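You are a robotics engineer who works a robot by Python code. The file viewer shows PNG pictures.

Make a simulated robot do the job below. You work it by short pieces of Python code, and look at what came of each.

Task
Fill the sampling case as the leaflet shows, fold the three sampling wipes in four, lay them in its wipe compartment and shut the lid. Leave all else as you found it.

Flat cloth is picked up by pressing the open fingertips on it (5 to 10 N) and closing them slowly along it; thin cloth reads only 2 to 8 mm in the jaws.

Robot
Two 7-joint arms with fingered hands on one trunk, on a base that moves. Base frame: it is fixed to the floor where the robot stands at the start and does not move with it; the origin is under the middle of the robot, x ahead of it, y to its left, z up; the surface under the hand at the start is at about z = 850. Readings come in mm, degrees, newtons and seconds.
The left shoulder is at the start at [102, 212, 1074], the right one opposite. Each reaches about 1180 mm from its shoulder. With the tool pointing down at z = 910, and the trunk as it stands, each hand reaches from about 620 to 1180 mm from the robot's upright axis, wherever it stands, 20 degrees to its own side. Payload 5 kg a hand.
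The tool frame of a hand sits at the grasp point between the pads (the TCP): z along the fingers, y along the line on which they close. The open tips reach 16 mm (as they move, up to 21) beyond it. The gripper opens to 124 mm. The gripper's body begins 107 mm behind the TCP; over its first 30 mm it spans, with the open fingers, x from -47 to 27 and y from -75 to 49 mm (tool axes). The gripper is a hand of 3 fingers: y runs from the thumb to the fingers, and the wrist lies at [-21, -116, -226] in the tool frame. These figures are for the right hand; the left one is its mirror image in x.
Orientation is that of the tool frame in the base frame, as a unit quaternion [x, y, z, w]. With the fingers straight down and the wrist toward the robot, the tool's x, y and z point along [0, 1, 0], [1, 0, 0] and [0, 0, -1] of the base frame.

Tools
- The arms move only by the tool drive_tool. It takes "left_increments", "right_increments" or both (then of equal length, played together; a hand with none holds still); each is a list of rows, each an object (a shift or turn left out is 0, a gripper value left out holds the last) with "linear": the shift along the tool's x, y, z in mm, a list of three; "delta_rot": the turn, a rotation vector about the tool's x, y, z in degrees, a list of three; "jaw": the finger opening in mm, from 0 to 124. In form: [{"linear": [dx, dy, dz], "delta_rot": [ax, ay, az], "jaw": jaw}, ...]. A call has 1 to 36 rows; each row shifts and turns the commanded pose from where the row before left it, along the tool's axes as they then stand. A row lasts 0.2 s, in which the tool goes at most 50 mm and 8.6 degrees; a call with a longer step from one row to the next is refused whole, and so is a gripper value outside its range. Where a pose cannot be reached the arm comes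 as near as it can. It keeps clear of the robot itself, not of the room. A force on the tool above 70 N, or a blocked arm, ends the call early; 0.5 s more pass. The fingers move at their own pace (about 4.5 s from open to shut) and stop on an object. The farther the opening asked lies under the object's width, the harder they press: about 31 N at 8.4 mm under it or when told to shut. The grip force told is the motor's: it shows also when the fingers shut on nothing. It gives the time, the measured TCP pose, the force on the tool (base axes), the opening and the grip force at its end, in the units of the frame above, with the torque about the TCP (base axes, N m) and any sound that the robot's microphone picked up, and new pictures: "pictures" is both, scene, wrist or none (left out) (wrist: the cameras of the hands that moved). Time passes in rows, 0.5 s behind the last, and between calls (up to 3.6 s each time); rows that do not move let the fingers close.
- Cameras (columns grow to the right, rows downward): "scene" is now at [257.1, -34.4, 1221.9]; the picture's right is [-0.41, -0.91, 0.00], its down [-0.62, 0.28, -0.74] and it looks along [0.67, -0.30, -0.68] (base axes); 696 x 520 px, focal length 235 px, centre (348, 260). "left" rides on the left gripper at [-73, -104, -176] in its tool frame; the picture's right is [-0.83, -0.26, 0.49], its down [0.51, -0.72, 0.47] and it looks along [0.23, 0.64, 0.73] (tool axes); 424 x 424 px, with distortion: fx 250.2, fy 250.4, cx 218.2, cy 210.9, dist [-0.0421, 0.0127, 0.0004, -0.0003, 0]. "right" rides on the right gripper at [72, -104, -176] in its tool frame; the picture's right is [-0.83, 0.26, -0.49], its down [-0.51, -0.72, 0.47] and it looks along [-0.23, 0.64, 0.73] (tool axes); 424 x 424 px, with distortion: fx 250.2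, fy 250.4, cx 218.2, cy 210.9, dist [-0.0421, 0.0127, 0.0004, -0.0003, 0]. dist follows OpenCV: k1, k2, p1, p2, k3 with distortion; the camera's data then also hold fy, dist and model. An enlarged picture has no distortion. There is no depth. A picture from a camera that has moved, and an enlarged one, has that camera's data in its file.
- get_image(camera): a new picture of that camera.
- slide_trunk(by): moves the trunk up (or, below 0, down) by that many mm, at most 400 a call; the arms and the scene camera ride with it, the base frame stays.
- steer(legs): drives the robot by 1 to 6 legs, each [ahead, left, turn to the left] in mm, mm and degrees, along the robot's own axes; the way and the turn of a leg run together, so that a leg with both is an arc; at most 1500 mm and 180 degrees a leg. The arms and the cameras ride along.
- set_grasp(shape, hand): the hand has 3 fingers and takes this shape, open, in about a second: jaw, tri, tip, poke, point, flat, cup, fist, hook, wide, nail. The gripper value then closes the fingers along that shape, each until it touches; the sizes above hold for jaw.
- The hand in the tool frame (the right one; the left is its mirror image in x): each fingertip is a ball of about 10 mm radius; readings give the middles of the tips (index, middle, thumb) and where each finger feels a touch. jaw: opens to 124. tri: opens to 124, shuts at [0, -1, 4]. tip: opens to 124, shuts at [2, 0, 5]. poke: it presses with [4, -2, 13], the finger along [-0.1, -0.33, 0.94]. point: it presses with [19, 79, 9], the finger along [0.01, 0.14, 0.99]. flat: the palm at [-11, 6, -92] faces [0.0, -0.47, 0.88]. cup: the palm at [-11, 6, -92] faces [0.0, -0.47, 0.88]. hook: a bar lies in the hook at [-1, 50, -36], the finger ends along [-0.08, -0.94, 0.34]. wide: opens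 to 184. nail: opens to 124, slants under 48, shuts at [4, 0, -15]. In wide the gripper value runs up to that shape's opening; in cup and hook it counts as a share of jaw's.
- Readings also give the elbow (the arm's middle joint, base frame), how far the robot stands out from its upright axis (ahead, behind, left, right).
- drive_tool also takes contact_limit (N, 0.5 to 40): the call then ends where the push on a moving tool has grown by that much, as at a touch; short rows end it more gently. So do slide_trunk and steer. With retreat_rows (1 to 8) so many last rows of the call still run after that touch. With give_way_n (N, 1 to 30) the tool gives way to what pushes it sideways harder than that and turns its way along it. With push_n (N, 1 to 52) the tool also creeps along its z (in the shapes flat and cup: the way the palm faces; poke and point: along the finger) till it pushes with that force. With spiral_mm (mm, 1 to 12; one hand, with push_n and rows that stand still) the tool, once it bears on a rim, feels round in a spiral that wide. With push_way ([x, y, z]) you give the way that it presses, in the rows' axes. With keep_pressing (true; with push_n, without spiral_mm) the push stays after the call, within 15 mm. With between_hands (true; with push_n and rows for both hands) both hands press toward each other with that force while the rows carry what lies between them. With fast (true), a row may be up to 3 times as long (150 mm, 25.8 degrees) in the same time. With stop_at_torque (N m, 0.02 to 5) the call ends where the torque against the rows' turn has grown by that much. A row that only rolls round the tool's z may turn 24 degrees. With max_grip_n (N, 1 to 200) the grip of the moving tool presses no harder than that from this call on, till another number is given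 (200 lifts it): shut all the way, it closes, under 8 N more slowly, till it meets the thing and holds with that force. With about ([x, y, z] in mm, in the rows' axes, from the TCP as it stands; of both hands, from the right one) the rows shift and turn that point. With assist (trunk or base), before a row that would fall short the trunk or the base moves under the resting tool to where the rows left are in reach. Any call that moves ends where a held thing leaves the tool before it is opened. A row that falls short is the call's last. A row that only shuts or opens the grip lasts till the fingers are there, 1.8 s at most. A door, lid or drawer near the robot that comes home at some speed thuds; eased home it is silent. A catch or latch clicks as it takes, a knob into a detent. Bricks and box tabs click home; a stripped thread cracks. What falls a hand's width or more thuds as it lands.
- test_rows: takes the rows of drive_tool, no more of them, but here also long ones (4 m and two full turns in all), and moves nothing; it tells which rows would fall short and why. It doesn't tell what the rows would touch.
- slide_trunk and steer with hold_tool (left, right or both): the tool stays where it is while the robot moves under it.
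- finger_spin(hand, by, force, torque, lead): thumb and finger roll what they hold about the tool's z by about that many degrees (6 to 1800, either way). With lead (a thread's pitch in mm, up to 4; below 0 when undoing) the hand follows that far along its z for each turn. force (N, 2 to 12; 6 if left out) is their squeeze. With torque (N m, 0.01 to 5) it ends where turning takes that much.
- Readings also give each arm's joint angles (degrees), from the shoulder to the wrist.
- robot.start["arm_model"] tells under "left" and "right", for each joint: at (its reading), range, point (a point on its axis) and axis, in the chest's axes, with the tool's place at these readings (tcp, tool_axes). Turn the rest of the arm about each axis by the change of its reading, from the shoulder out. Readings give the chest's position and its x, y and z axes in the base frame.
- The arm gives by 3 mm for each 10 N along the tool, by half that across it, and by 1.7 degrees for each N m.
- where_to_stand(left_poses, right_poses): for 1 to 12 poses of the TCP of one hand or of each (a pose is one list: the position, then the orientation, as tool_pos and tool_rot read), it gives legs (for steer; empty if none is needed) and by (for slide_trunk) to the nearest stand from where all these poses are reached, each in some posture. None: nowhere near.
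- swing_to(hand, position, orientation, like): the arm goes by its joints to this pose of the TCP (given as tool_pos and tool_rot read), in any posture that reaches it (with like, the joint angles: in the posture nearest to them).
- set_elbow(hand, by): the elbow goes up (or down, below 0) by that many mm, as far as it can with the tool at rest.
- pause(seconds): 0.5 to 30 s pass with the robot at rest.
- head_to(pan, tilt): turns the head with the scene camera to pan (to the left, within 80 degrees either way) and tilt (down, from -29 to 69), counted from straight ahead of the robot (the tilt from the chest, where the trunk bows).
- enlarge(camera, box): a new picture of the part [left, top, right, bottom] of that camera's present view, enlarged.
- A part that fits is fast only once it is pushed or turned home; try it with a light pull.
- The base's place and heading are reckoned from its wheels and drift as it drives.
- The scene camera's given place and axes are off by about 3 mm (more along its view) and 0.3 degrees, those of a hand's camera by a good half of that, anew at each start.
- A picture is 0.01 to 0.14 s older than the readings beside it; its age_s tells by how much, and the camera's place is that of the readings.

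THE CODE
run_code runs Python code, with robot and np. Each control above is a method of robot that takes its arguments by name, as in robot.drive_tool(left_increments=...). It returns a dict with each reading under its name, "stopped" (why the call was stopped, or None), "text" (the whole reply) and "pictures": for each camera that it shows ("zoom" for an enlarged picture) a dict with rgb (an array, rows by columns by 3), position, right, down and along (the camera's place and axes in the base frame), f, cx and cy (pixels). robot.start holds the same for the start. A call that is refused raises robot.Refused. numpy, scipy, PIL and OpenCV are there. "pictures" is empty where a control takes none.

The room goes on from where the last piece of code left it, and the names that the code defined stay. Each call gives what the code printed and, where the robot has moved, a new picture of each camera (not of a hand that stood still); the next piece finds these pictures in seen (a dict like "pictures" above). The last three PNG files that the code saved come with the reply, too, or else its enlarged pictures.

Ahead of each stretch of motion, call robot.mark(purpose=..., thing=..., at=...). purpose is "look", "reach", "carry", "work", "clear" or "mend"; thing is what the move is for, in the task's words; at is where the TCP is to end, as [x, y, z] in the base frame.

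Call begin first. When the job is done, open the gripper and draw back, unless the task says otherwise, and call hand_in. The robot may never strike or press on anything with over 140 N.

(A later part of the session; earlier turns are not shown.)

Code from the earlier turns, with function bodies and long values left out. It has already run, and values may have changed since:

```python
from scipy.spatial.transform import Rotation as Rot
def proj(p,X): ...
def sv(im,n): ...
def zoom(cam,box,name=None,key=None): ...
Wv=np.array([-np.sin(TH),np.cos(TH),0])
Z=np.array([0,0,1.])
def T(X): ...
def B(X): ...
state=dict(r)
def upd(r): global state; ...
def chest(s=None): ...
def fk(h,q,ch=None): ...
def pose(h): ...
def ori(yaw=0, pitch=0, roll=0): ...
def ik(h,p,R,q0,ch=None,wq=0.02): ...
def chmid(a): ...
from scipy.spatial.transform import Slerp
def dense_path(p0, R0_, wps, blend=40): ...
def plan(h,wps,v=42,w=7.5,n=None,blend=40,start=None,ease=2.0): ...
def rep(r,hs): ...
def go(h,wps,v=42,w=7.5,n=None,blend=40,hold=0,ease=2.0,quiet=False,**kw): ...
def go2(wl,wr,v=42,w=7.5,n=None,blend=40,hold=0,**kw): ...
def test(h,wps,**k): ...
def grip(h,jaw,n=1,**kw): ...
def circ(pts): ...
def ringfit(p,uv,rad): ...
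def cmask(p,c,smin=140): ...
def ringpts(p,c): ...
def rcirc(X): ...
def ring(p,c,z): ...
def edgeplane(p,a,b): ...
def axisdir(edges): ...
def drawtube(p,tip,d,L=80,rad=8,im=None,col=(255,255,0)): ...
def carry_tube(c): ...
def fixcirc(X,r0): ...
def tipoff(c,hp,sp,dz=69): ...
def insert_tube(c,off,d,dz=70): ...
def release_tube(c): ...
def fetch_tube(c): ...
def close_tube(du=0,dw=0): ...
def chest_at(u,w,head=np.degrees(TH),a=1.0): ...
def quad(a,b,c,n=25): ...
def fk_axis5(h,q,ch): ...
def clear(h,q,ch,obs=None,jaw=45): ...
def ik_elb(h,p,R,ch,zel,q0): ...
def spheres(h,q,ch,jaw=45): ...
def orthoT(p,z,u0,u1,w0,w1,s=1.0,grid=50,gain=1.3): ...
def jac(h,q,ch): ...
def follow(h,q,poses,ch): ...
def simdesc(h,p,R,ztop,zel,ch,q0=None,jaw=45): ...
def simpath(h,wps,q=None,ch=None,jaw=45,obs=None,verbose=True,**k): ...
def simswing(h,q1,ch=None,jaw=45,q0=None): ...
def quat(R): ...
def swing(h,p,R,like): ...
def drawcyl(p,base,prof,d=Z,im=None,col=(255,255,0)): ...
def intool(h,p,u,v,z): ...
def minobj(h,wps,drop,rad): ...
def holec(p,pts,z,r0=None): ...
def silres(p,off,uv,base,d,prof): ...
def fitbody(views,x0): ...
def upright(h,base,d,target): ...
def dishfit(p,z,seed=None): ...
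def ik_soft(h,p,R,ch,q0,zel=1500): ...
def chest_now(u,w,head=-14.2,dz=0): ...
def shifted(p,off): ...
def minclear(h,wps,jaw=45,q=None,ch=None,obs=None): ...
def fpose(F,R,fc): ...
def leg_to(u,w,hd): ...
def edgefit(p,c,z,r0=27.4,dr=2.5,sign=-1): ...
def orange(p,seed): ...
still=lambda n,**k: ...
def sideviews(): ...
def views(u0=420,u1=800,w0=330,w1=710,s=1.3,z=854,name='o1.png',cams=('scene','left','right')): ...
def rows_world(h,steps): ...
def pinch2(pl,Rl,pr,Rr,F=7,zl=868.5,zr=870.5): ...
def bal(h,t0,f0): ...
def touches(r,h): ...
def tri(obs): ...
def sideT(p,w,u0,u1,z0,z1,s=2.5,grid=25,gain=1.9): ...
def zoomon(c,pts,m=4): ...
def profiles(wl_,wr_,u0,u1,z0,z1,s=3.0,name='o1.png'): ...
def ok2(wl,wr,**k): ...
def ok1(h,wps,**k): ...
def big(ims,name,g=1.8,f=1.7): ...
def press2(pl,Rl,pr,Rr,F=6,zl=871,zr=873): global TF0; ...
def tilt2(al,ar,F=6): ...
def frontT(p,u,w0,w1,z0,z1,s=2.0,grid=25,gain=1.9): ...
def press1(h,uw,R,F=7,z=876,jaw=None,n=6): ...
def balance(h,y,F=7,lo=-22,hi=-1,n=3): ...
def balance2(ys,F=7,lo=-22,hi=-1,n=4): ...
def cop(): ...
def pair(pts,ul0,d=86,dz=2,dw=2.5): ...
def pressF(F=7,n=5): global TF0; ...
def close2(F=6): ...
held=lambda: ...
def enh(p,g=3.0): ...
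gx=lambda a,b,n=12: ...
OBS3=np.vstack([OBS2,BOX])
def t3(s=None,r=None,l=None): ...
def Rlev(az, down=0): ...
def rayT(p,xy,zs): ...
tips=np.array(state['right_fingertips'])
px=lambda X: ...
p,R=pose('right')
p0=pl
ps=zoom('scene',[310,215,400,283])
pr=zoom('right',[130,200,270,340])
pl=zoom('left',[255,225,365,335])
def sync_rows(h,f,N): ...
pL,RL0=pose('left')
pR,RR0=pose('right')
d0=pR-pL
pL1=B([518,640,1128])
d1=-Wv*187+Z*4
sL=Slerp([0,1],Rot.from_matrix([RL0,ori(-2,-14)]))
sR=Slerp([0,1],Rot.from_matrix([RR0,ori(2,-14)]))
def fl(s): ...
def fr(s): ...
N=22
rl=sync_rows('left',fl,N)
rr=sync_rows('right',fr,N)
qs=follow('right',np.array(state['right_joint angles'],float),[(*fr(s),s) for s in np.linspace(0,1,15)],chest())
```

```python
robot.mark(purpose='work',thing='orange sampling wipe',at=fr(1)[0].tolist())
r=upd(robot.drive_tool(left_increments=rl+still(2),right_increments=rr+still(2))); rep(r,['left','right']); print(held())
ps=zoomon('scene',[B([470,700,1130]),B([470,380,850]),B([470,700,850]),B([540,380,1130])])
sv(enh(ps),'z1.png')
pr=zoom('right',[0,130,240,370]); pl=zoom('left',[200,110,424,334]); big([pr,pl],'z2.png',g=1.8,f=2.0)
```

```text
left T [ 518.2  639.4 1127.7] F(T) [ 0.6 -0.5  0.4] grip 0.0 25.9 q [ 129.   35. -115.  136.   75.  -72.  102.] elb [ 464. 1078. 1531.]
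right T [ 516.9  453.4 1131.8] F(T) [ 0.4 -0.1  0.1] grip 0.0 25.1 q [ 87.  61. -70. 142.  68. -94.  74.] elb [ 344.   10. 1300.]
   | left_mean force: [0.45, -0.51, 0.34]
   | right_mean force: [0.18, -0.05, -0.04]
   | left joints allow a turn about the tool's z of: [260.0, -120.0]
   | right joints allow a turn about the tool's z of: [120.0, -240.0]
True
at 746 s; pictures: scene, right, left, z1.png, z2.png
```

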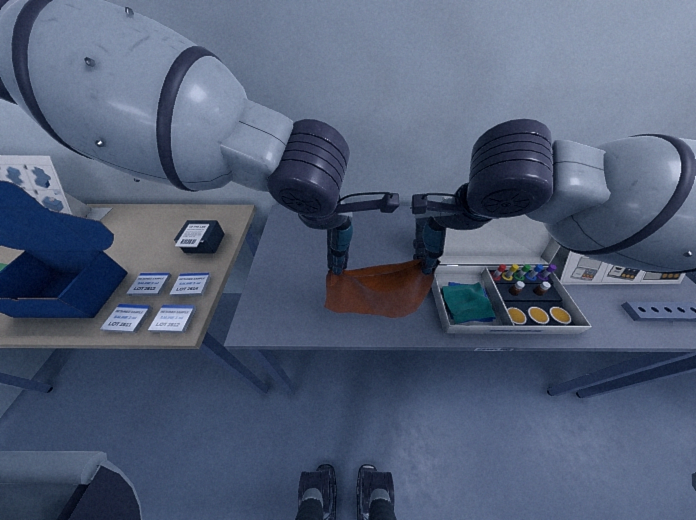

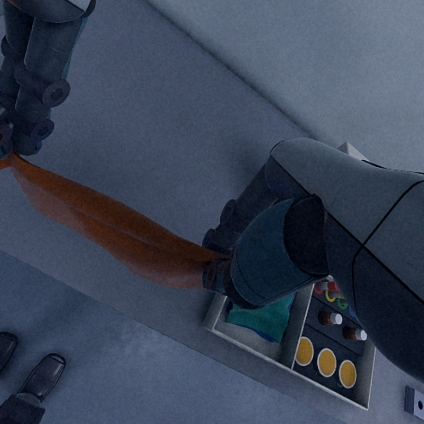

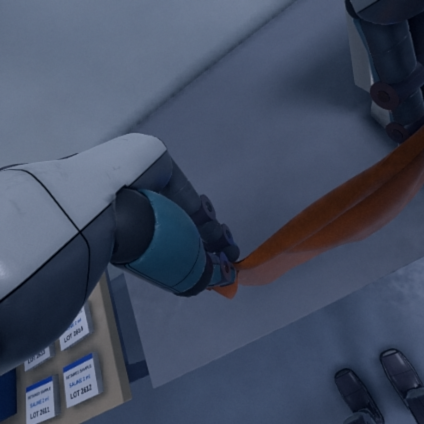

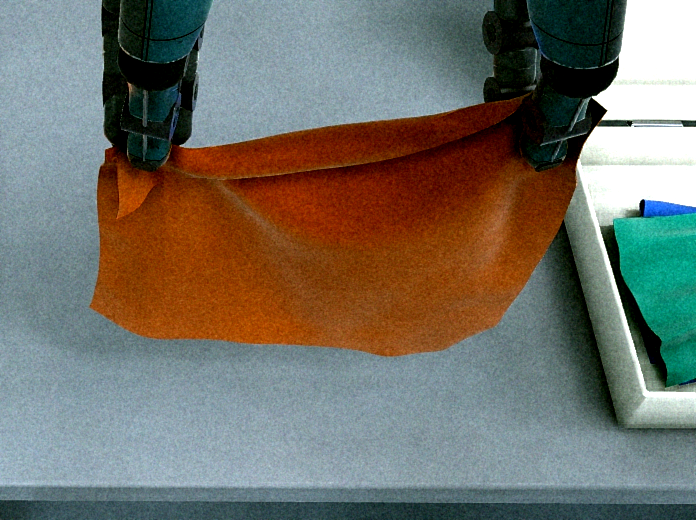

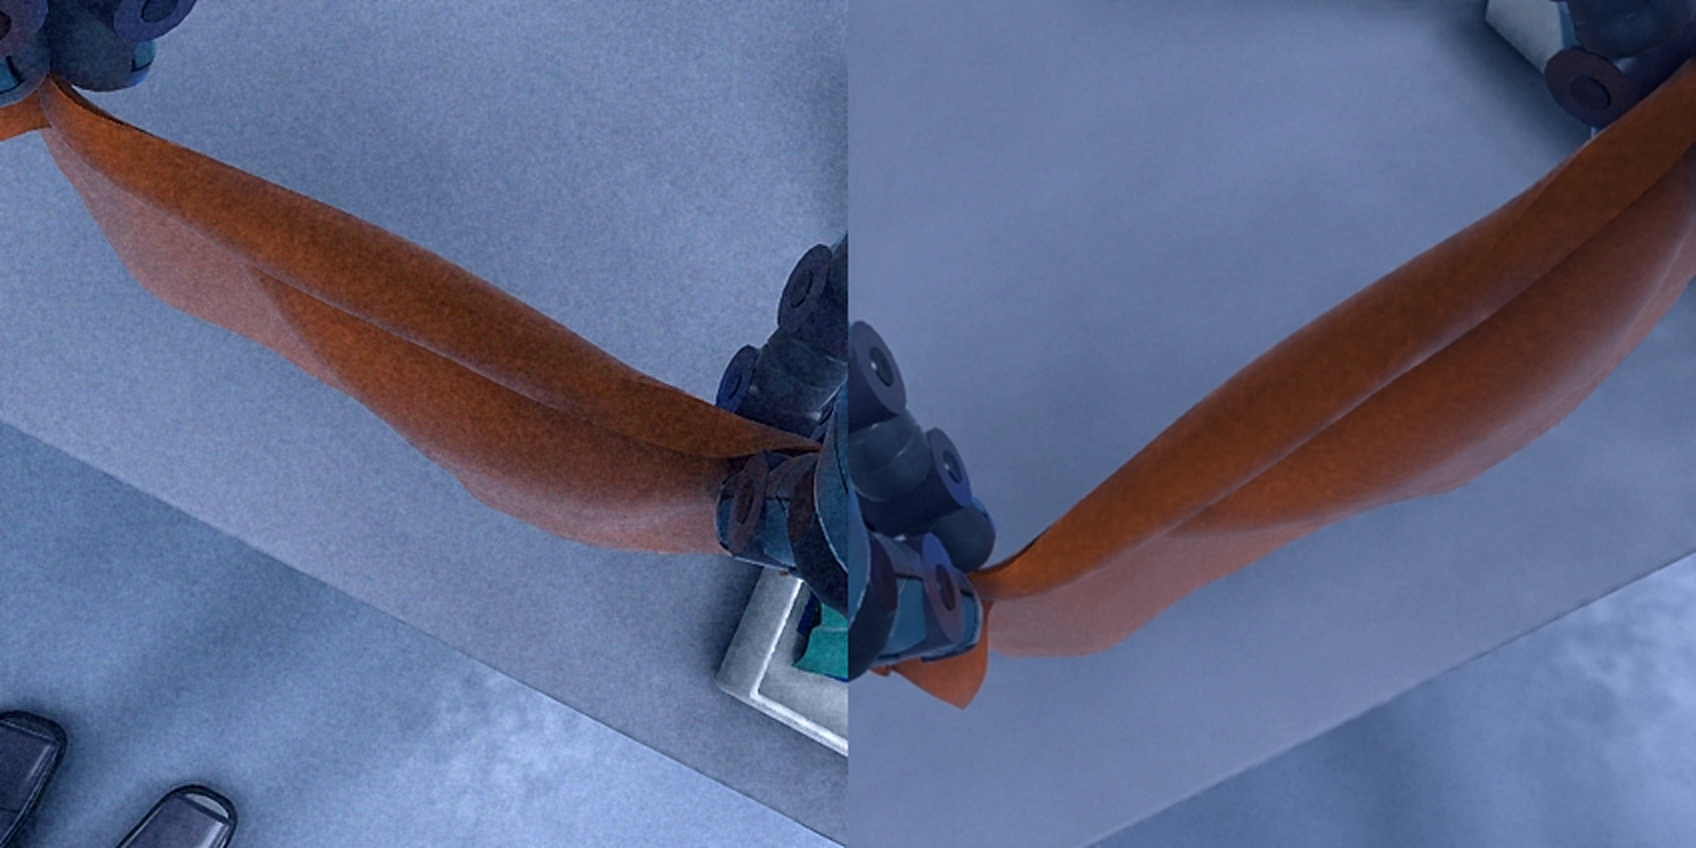

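```python
print('hem mid',t3((390,355),(470,490),(1450,490)))
print('hem left',t3((145,337),(160,297),(1100,653)))
print('A tip',t3((118,220),None,(963,708)))
for xy in [(92,305),(145,337),(390,355),(500,325)]: print(xy,rayT(ps,xy,(880,900,920,940)))
d=ps; print('B tip',rayT(ps,(606,112),(1130,1150,1170)))
sv(frontT(ps,515,380,720,860,1180,2.0),'f.png')
```

```text
hem mid (array([503., 500., 910.]), [3.0, 3.7, 2.0])
hem left (array([512., 653., 915.]), [0.1, 1.2, 1.2])
A tip (array([ 496.,  661., 1075.]), [0.8, 0.8])
(92, 305) [array([555., 692., 880.]), array([543., 690., 900.]), array([532., 687., 920.]), array([521., 685., 940.])]
(145, 337) [array([530., 655., 880.]), array([520., 654., 900.]), array([509., 653., 920.]), array([499., 652., 940.])]
(390, 355) [array([516., 491., 880.]), array([506., 495., 900.]), array([496., 499., 920.]), array([487., 503., 940.])]
(500, 325) [array([538., 413., 880.]), array([527., 420., 900.]), array([517., 426., 920.]), array([506., 433., 940.])]
B tip [array([ 520.,  421., 1130.]), array([ 503.,  432., 1150.]), array([ 487.,  442., 1170.])]
at 746 s; pictures: f.png
```

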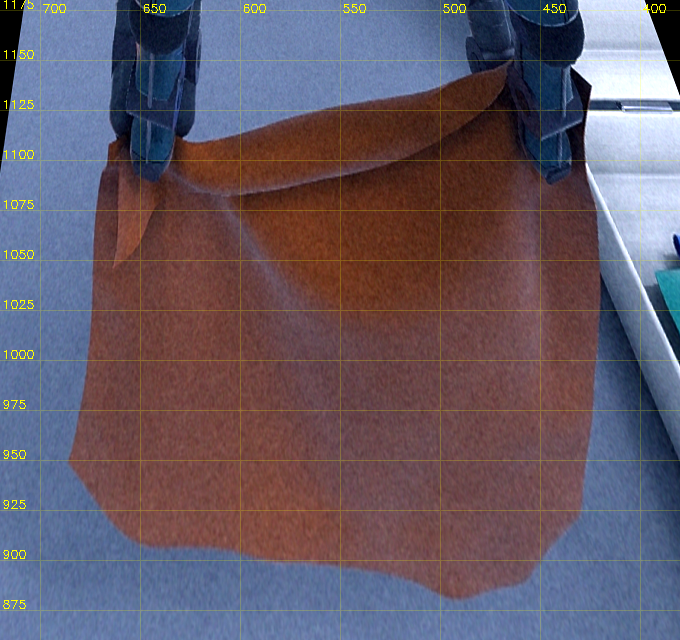

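```python
robot.mark(purpose='work',thing='orange sampling wipe',at=B([678,612,945]).tolist())
wl=[(B([515,613,1078]),ori(-2,-14),None,12),(B([548,612,1046]),ori(-2,-12),None,20),(B([678,612,944]),ori(-2,-4),None,0)]
wr=[(B([515,425,1084]),ori(2,-14),None,12),(B([548,423,1052]),ori(2,-11),None,20),(B([678,423,952]),ori(2,0),None,0)]
minclear('right',wr,0)
if ok2(wl,wr,v=18):
    r=go2(wl,wr,v=18,hold=1); print(held())
    views(460,740,360,700,1.8,name='now.png',z=852)
```

```text
min clear ('knuck', 68) at [678. 423. 952.] end q [ 72.  58. -79. 122.  35. -70.  68.]
left T [677.4 612.8 944.7] F(T) [-0.3 -0.5  0.3] grip 0.0 24.9 q [ 111.   26. -124.  114.   47.  -62.  105.] elb [ 531. 1012. 1409.]
right T [677.8 423.3 952.3] F(T) [ 0.  -0.2  0.3] grip 0.0 24.6 q [ 73.  58. -80. 122.  35. -70.  69.] elb [ 334.   23. 1225.]
   | left joints allow a turn about the tool's z of: [50.0, -90.0]
   | right joints allow a turn about the tool's z of: [40.0, -230.0]
True
at 750 s; pictures: scene, right, left, now.png
```

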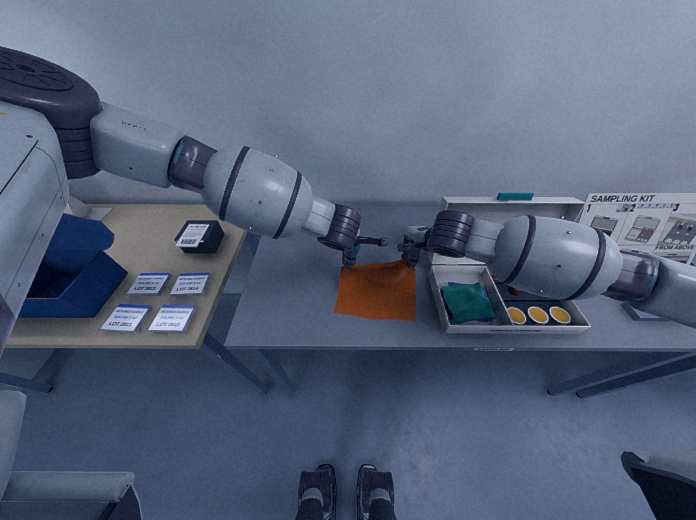

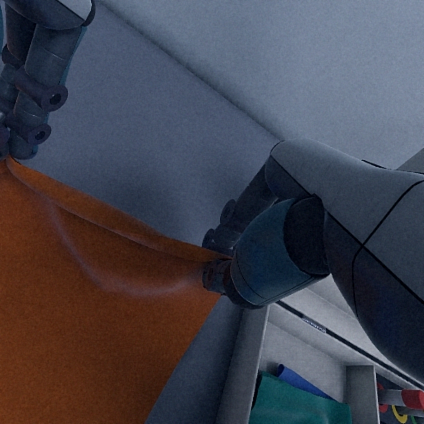

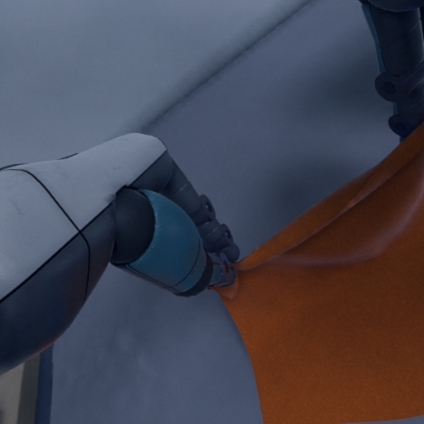

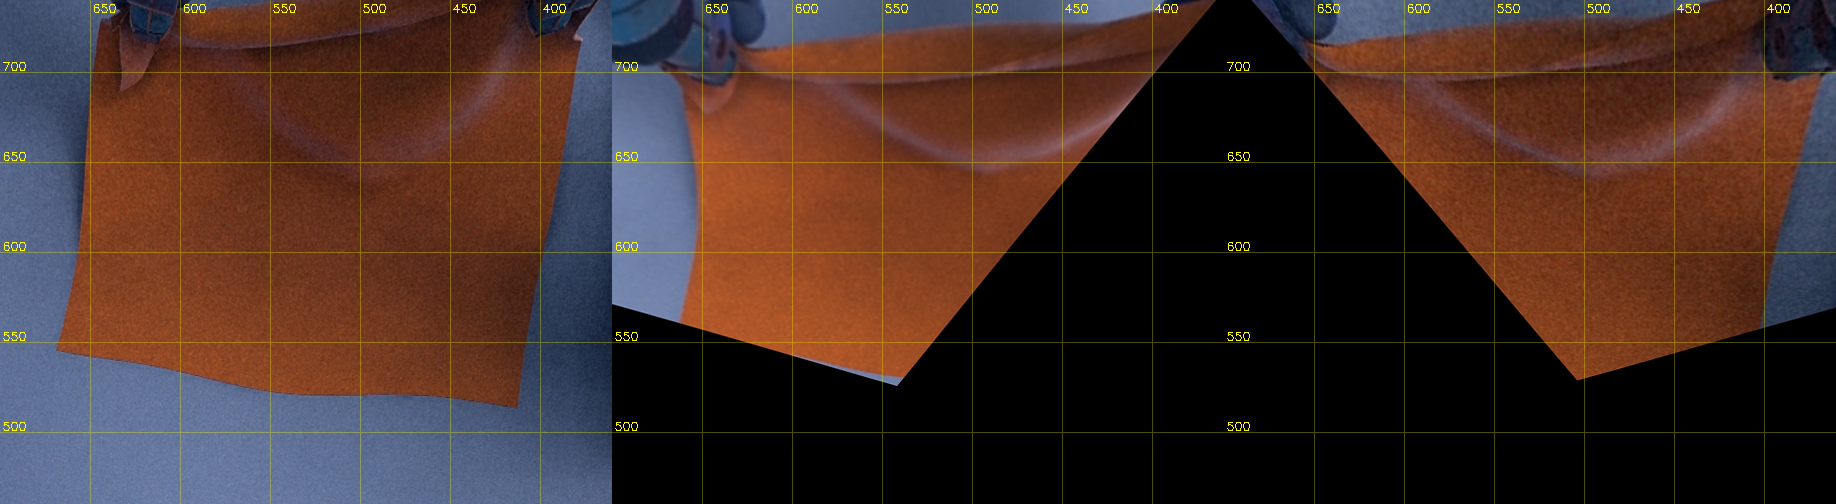

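```python
robot.mark(purpose='work',thing='orange sampling wipe',at=B([578,630,888]).tolist())
al=[(652,617,944,-10),(616,623,934,-18),(591,628,912,-24),(578,630,890,-26)]
ar=[(644,427,949,1),(605,432,938,3),(580,435,915,5),(568,437,891,5)]
wl=[(B([u,w,z]),ori(-6,p),None,15) for u,w,z,p in al]; wr=[(B([u,w,z]),ori(-4,p),None,15) for u,w,z,p in ar]
minclear('right',wr,0)
if ok2(wl,wr,v=16):
    r=go2(wl,wr,v=16,hold=1); print(held())
    views(480,700,380,700,1.9,name='now.png',z=856)
    pr=zoom('right',[0,120,260,380]); pl=zoom('left',[170,110,424,364]); big([pr,pl],'z2.png',g=1.8,f=2.0)
```

```text
min clear ('fing', 71) at [674. 423. 952.] end q [ 61.  60. -85. 134.  12. -77.  87.]
left T [578.4 629.9 889.6] F(T) [ 1.1 -1.   0.8] grip 0.0 24.8 q [ 109.   26. -127.  114.   68.  -56.   90.] elb [ 531. 1018. 1390.]
right T [568.4 436.7 890.4] F(T) [0.1 0.1 0.4] grip 0.0 24.8 q [ 61.  60. -84. 134.  12. -77.  87.] elb [ 289.   12. 1184.]
   | left joints allow a turn about the tool's z of: [230.0, -130.0]
   | right joints allow a turn about the tool's z of: [70.0, -230.0]
True
at 754 s; pictures: scene, right, left, now.png, z2.png
```

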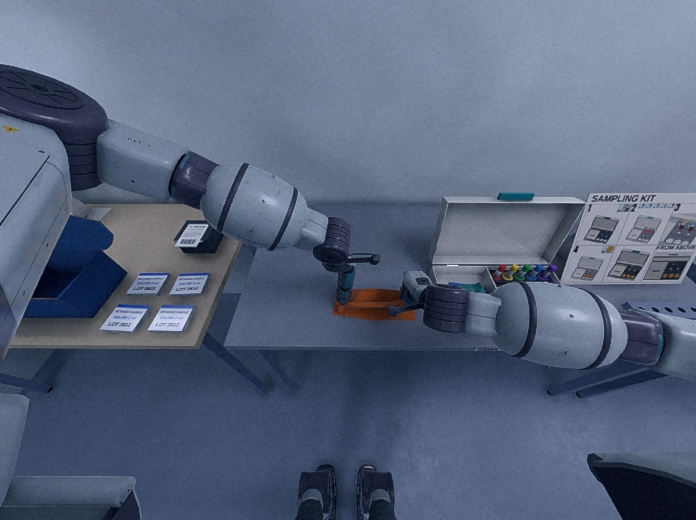

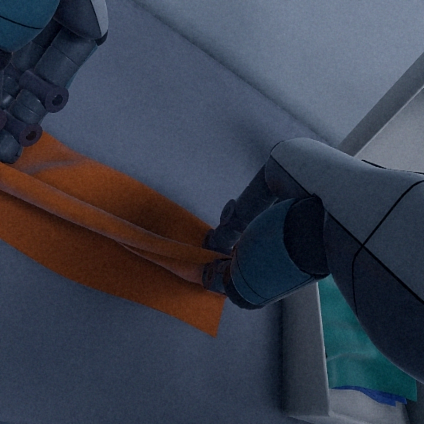

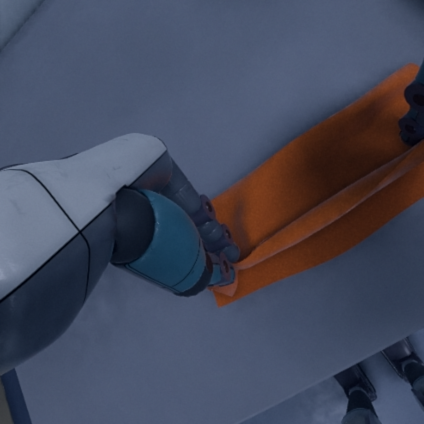

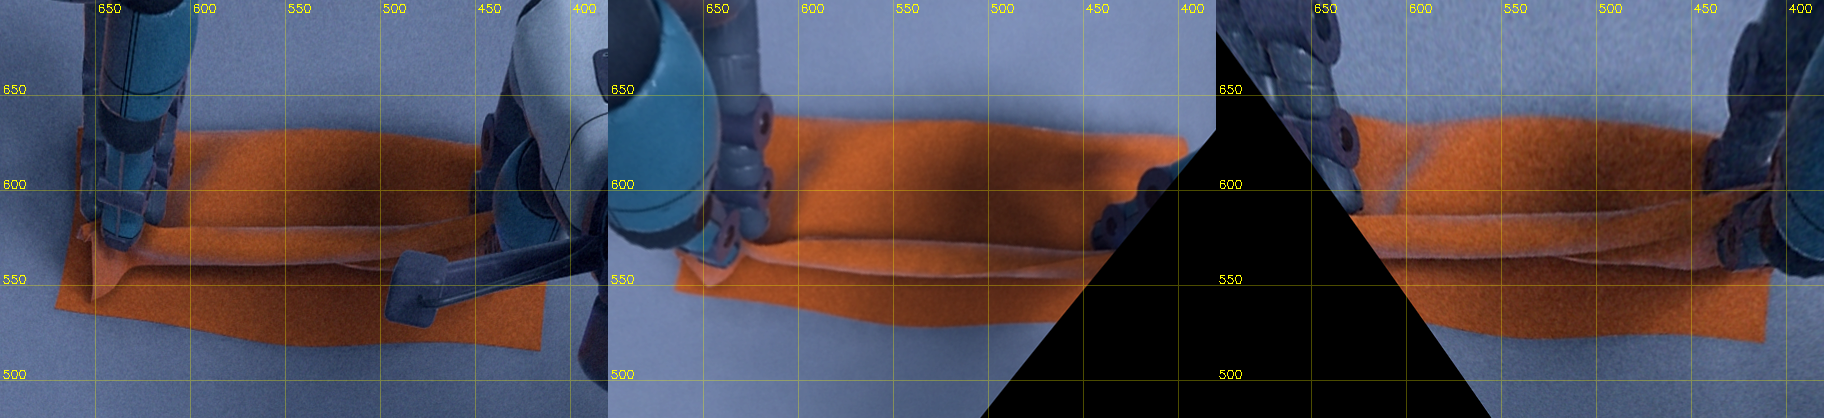

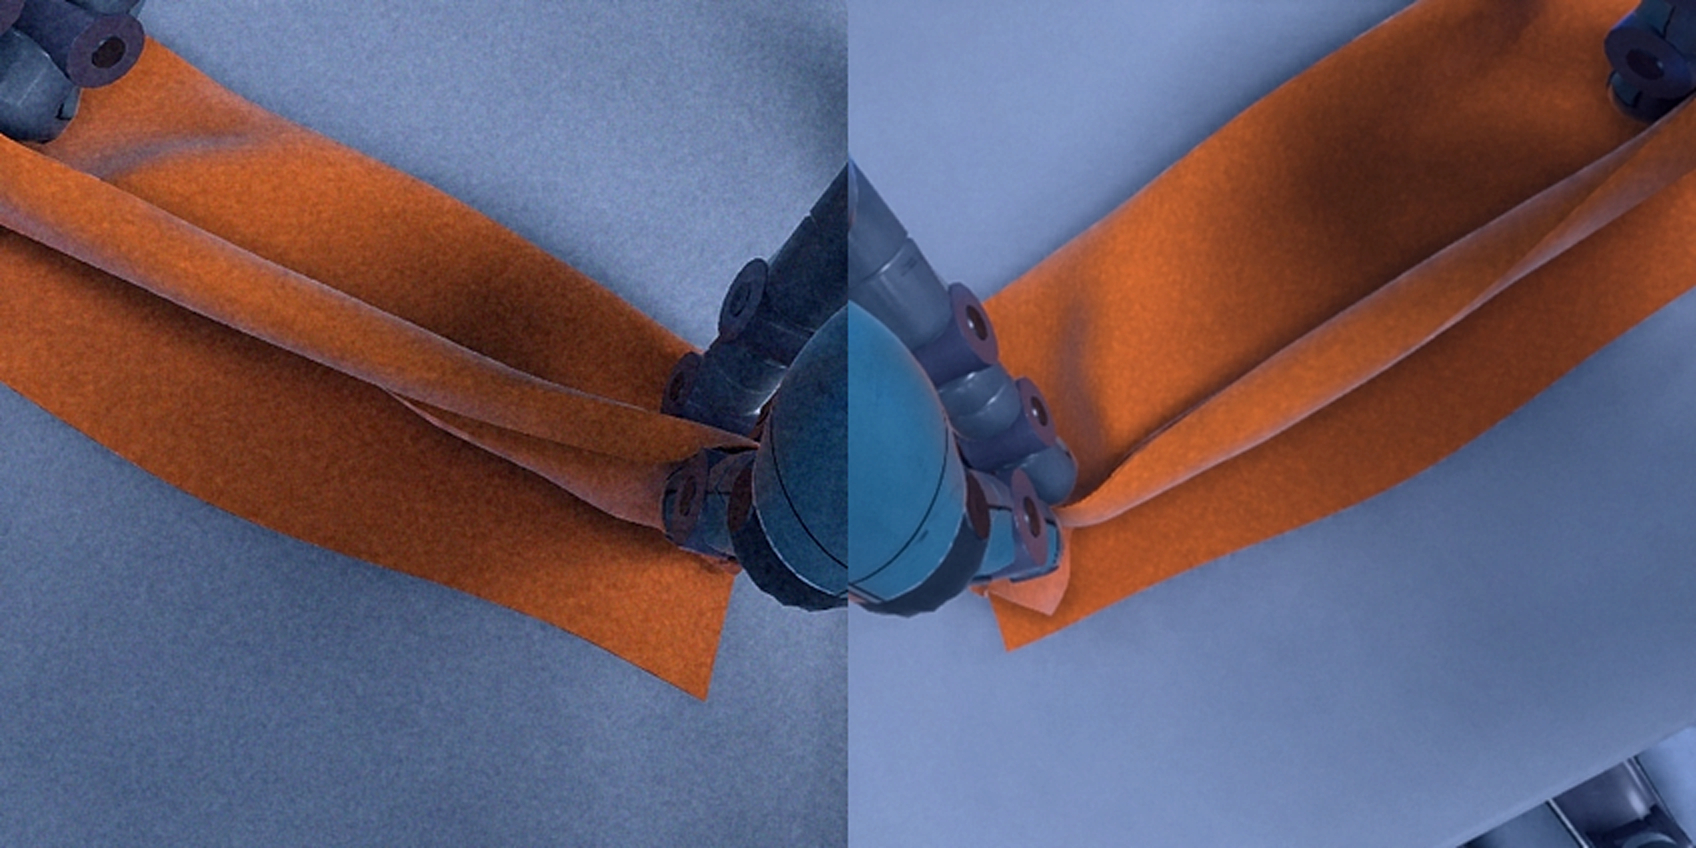

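```python
ps=zoomon('scene',[B([530,690,850]),B([650,570,850]),B([650,690,900]),B([530,570,900])]); sv(enh(ps),'z1.png')
pr=zoom('right',[0,100,130,230]); pl=zoom('left',[180,180,320,320]); big([pr,pl],'z2.png',g=1.8,f=2.0)
```

```text
at 758 s; pictures: z1.png, z2.png
```

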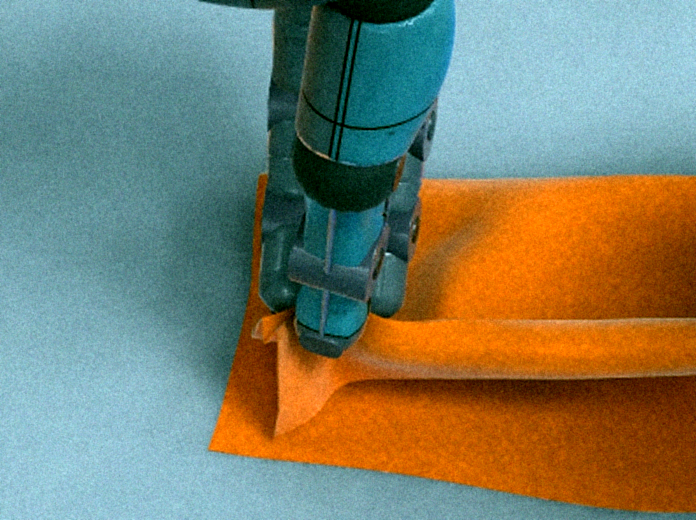

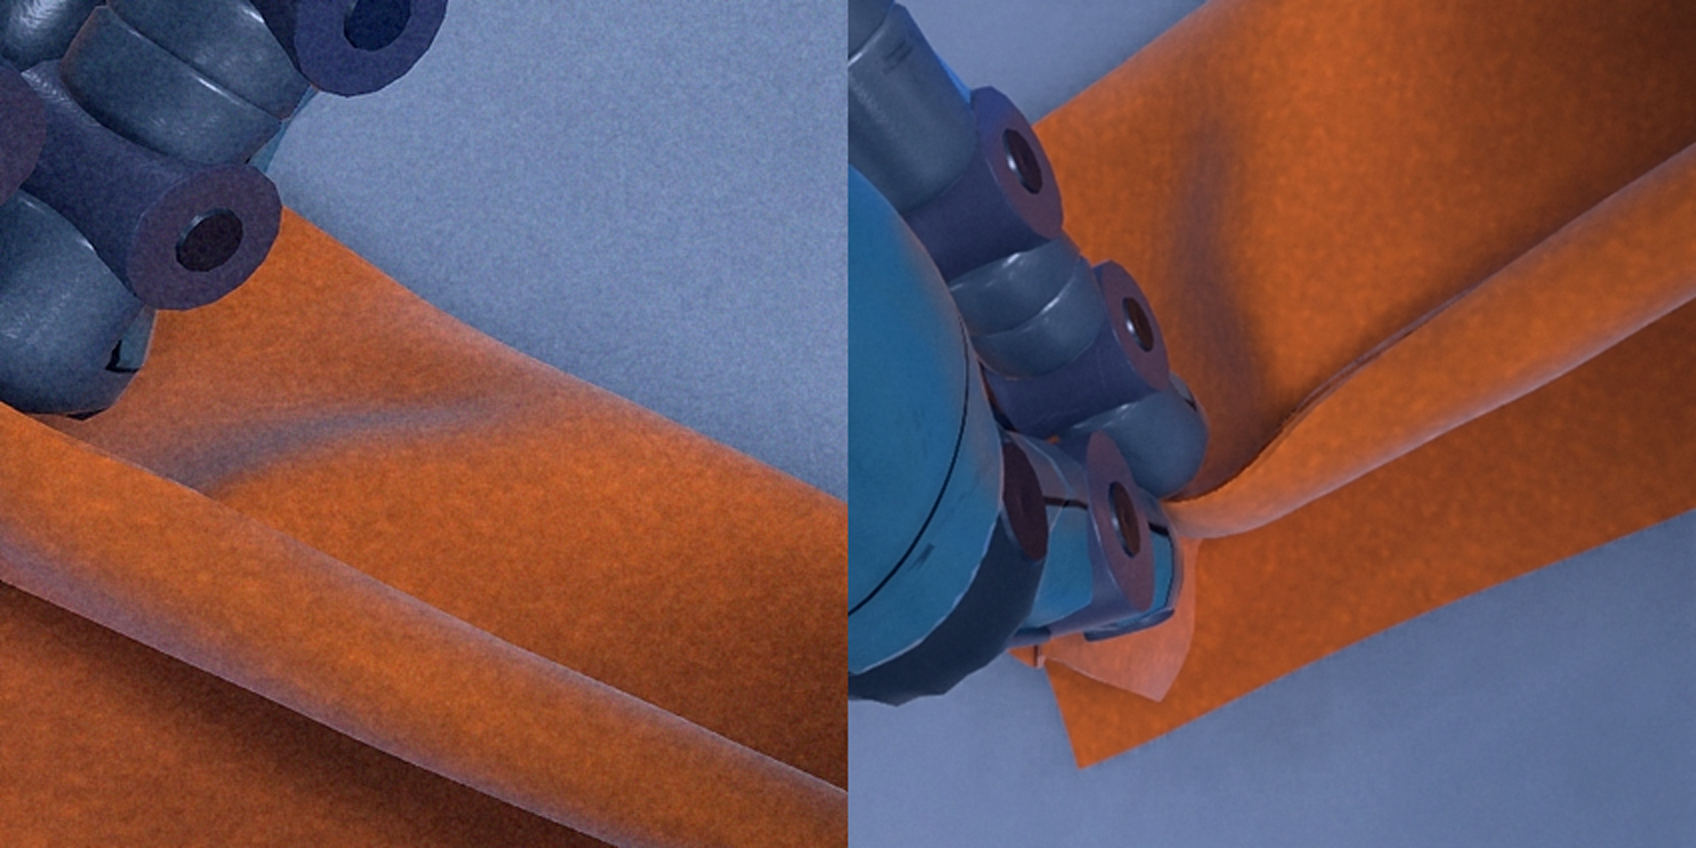

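```python
robot.mark(purpose='mend',thing='orange sampling wipe',at=B([610,627,893]).tolist())
al=[(612,625,922,-22),(660,619,926,-14),(704,614,902,-10)]
ar=[(598,433,926,4),(645,427,932,2),(690,422,909,0)]
wl=[(B([u,w,z]),ori(-6,p),None,25) for u,w,z,p in al]; wr=[(B([u,w,z]),ori(-4,p),None,25) for u,w,z,p in ar]
minclear('right',wr,0)
if ok2(wl,wr,v=18):
    r=go2(wl,wr,v=18); print(held())
    views(480,740,370,700,1.8,name='now.png',z=852)
```

```text
min clear ('knuck', 56) at [690. 422. 909.] end q [ 70.  55. -80. 118.  30. -71.  75.]
left T [703.  613.5 901.7] F(T) [ 0.5 -0.6  0.2] grip 0.0 24.8 q [ 109.   24. -126.  105.   55.  -54.   94.] elb [ 538.  997. 1391.]
right T [690.  422.8 909.2] F(T) [-0.  -0.2  0.2] grip 0.0 24.9 q [ 69.  55. -80. 118.  29. -71.  74.] elb [ 342.   37. 1199.]
   | left joints allow a turn about the tool's z of: [40.0, -130.0]
   | right joints allow a turn about the tool's z of: [40.0, -230.0]
True
at 761 s; pictures: scene, right, left, now.png
```

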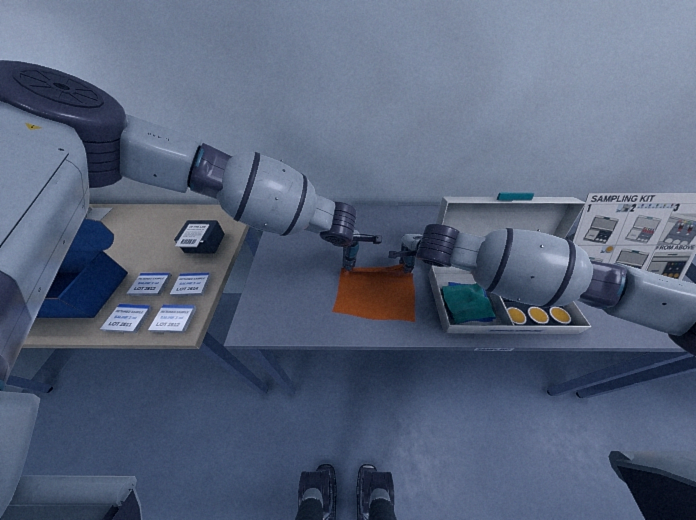

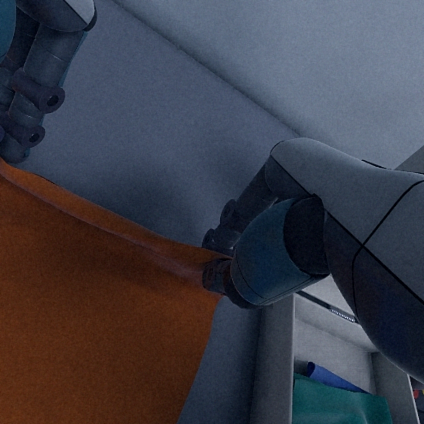

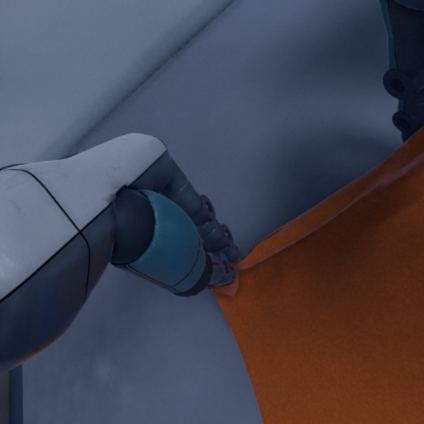

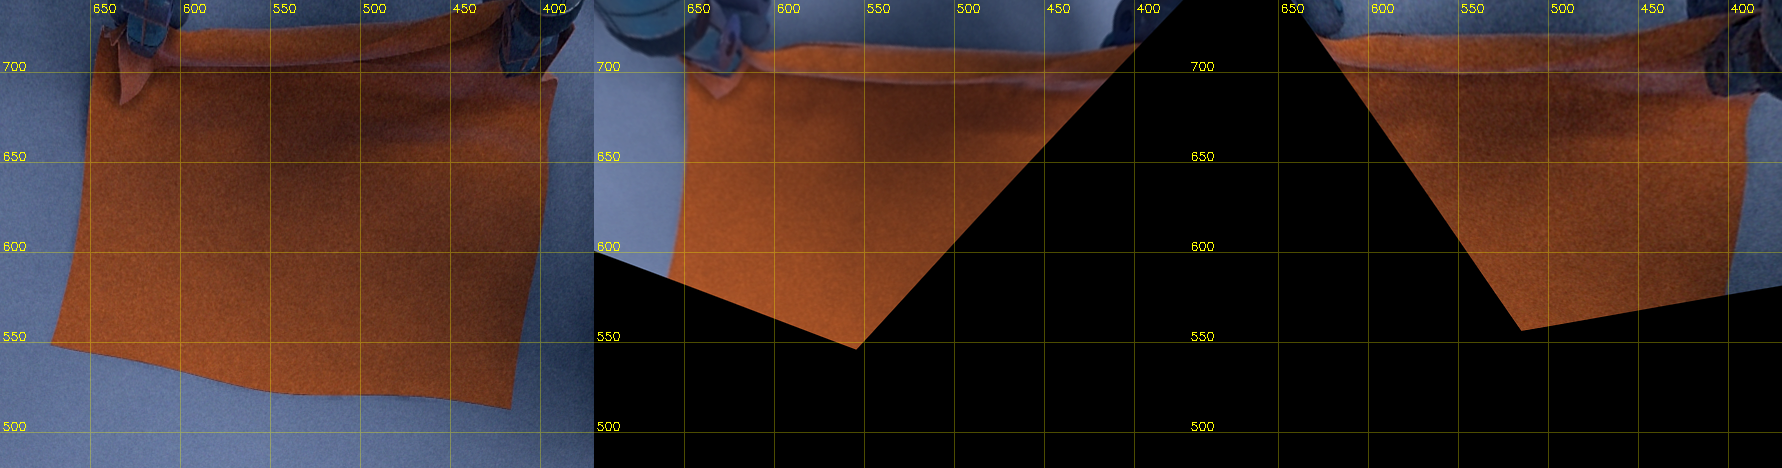

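```python
robot.mark(purpose='work',thing='orange sampling wipe',at=B([612,627,891]).tolist())
al=[(672,619,910,-14),(640,624,906,-20),(613,628,891,-24)]
ar=[(655,428,918,1),(616,433,913,3),(586,437,891,4)]
wl=[(B([u,w,z]),ori(-7,p),None,15) for u,w,z,p in al]; wr=[(B([u,w,z]),ori(-5,p),None,15) for u,w,z,p in ar]
if ok2(wl,wr,v=14):
    r=go2(wl,wr,v=14,hold=1); print(held())
    views(490,720,380,700,1.9,name='now.png',z=856)
    pr=zoom('right',[0,120,260,380]); pl=zoom('left',[170,110,424,364]); big([pr,pl],'z2.png',g=1.8,f=2.0)
```

```text
left T [614.1 627.3 890.3] F(T) [ 1.1 -0.8  0.7] grip 0.0 25.2 q [ 109.   25. -126.  110.   68.  -55.   87.] elb [ 533. 1013. 1390.]
right T [586.4 436.9 891.3] F(T) [ 0.  -0.2  0. ] grip 0.0 25.0 q [ 63.  59. -84. 132.  16. -76.  86.] elb [ 301.   18. 1186.]
   | left joints allow a turn about the tool's z of: [220.0, -130.0]
   | right joints allow a turn about the tool's z of: [70.0, -230.0]
True
at 764 s; pictures: scene, right, left, now.png, z2.png
```

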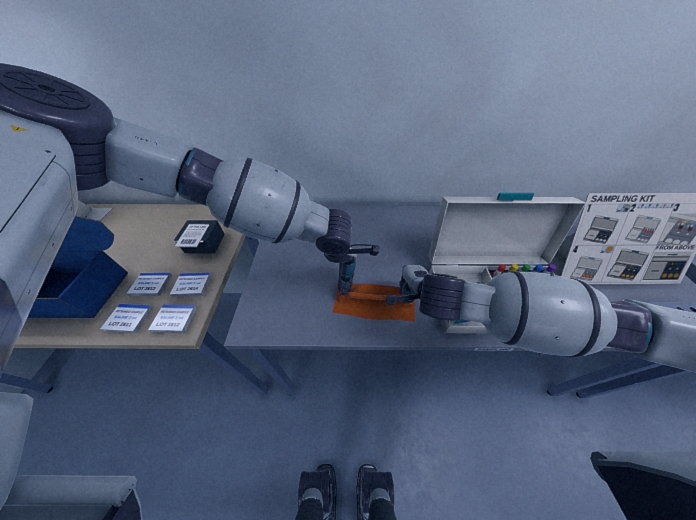

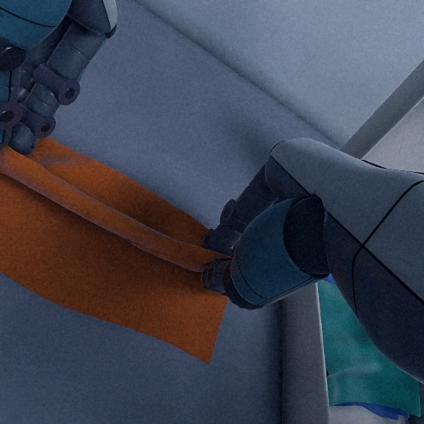

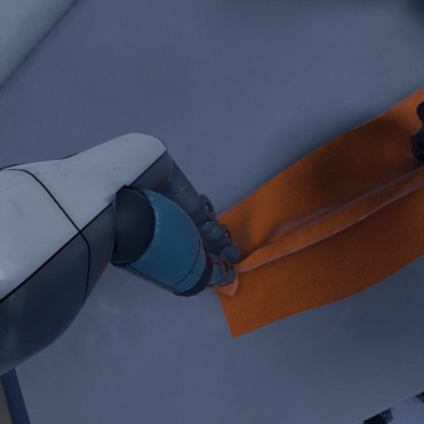

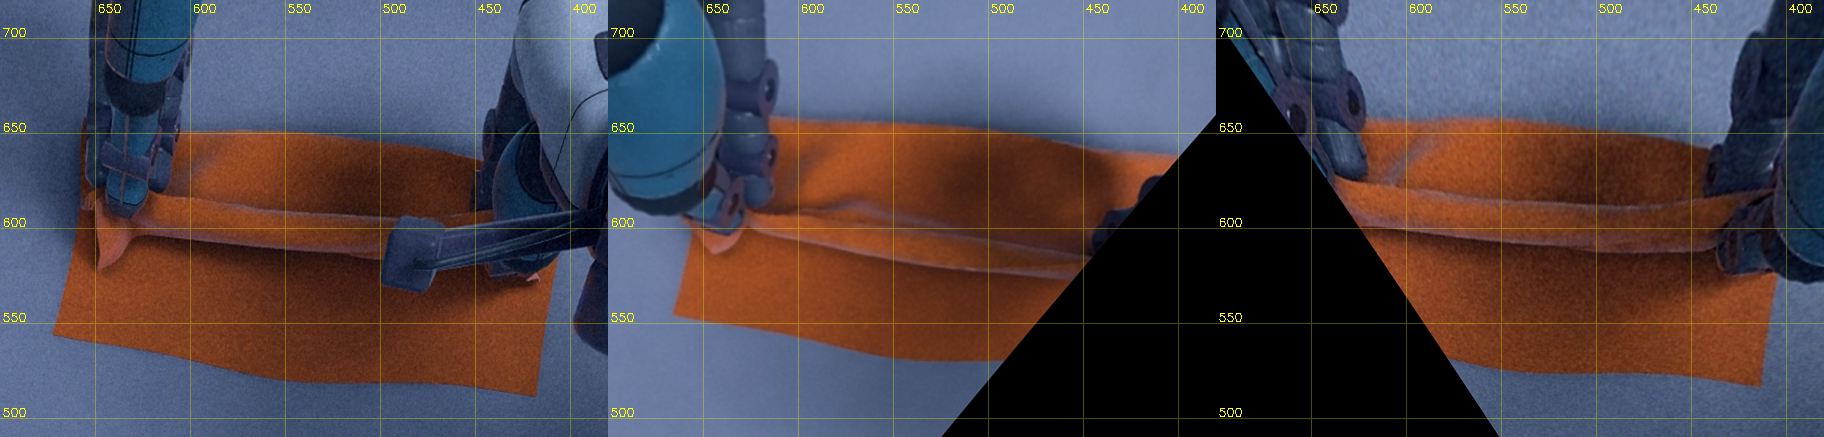

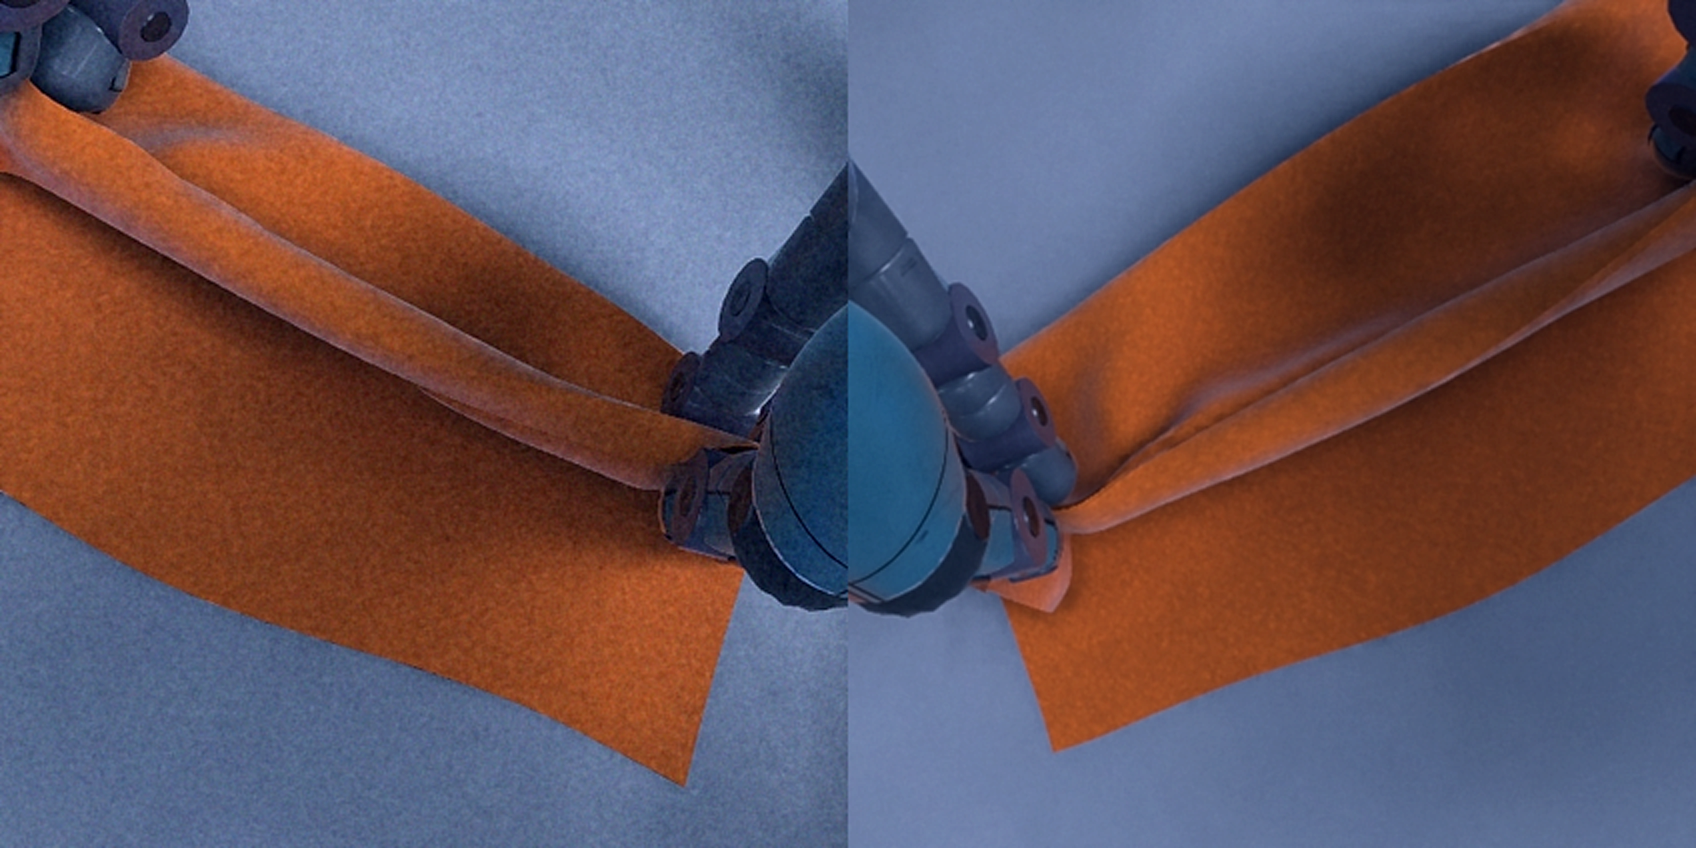

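```python
robot.mark(purpose='work',thing='orange sampling wipe',at=B([592,630,868]).tolist())
wl=[(B([604,629,894]),ori(-7,-20),None,6),(B([606,629,880]),ori(-7,-8),None,6),(B([607,629,871]),ori(-7,0.4),None,0)]
wr=[(B([578,438,890]),ori(-5,3),None,6),(B([577,438,880]),ori(-5,2),None,6),(B([577,438,873]),ori(-5,0),None,0)]
go2(wl,wr,v=10,w=5)
pressF(3,3)
yl=pose('left')[1][:,1]; yr=pose('right')[1][:,1]
L=rows_world('left',[(-yl*d,j) for d,j in [(4,10),(4,20),(4,32),(4,32),(0,32),(0,32),(0,32),(0,32),(0,32)]])
Rw=rows_world('right',[(-yr*d,j) for d,j in [(3,14),(3,28),(3,42),(3,56),(3,56),(3,56),(3,56),(3,56),(0,56)]])
r=upd(robot.drive_tool(left_increments=L,right_increments=Rw,push_n=3)); rep(r,['left','right'])
views(490,720,380,700,1.9,name='now.png',z=856)
pr=zoom('right',[0,120,260,380]); pl=zoom('left',[170,110,424,364]); big([pr,pl],'z2.png',g=1.8,f=2.0)
```

```text
left T [606.2 628.9 871.9] F(T) [-0.2 -0.5  2.8] grip 0.0 24.4 q [ 101.   29. -126.  122.   27.  -68.  111.] elb [ 521. 1040. 1329.]
right T [576.9 437.8 874.7] F(T) [0.  0.7 5.4] grip 0.0 25.3 q [ 62.  58. -84. 130.  18. -77.  85.] elb [ 303.   21. 1181.]
   | left joints allow a turn about the tool's z of: [70.0, -90.0]
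   | right joints allow a turn about the tool's z of: [80.0, -260.0]
left [606.3 629.  871.9] (array([15.7, 51.7]), array([-0.1,  0.1,  0.4])) None 0.0
right [576.8 437.6 875.3] (array([ -1.7, -40.3]), array([ 0. , -0.2,  1.9])) None 0.0
left T [590.9 631.3 869.1] F(T) [ 0.1 -0.2  0.1] grip 31.9 0.0 q [ 100.   30. -126.  124.   26.  -70.  112.] elb [ 519. 1044. 1322.]
right T [553.7 439.8 874.1] F(T) [ 0.2 -0.1  0.2] grip 52.4 0.0 q [ 60.  59. -84. 133.  16. -78.  86.] elb [ 293.   17. 1178.]
   | left joints allow a turn about the tool's z of: [70.0, -90.0]
   | right joints allow a turn about the tool's z of: [50.0, -270.0]
at 769 s; pictures: scene, right, left, now.png, z2.png
```

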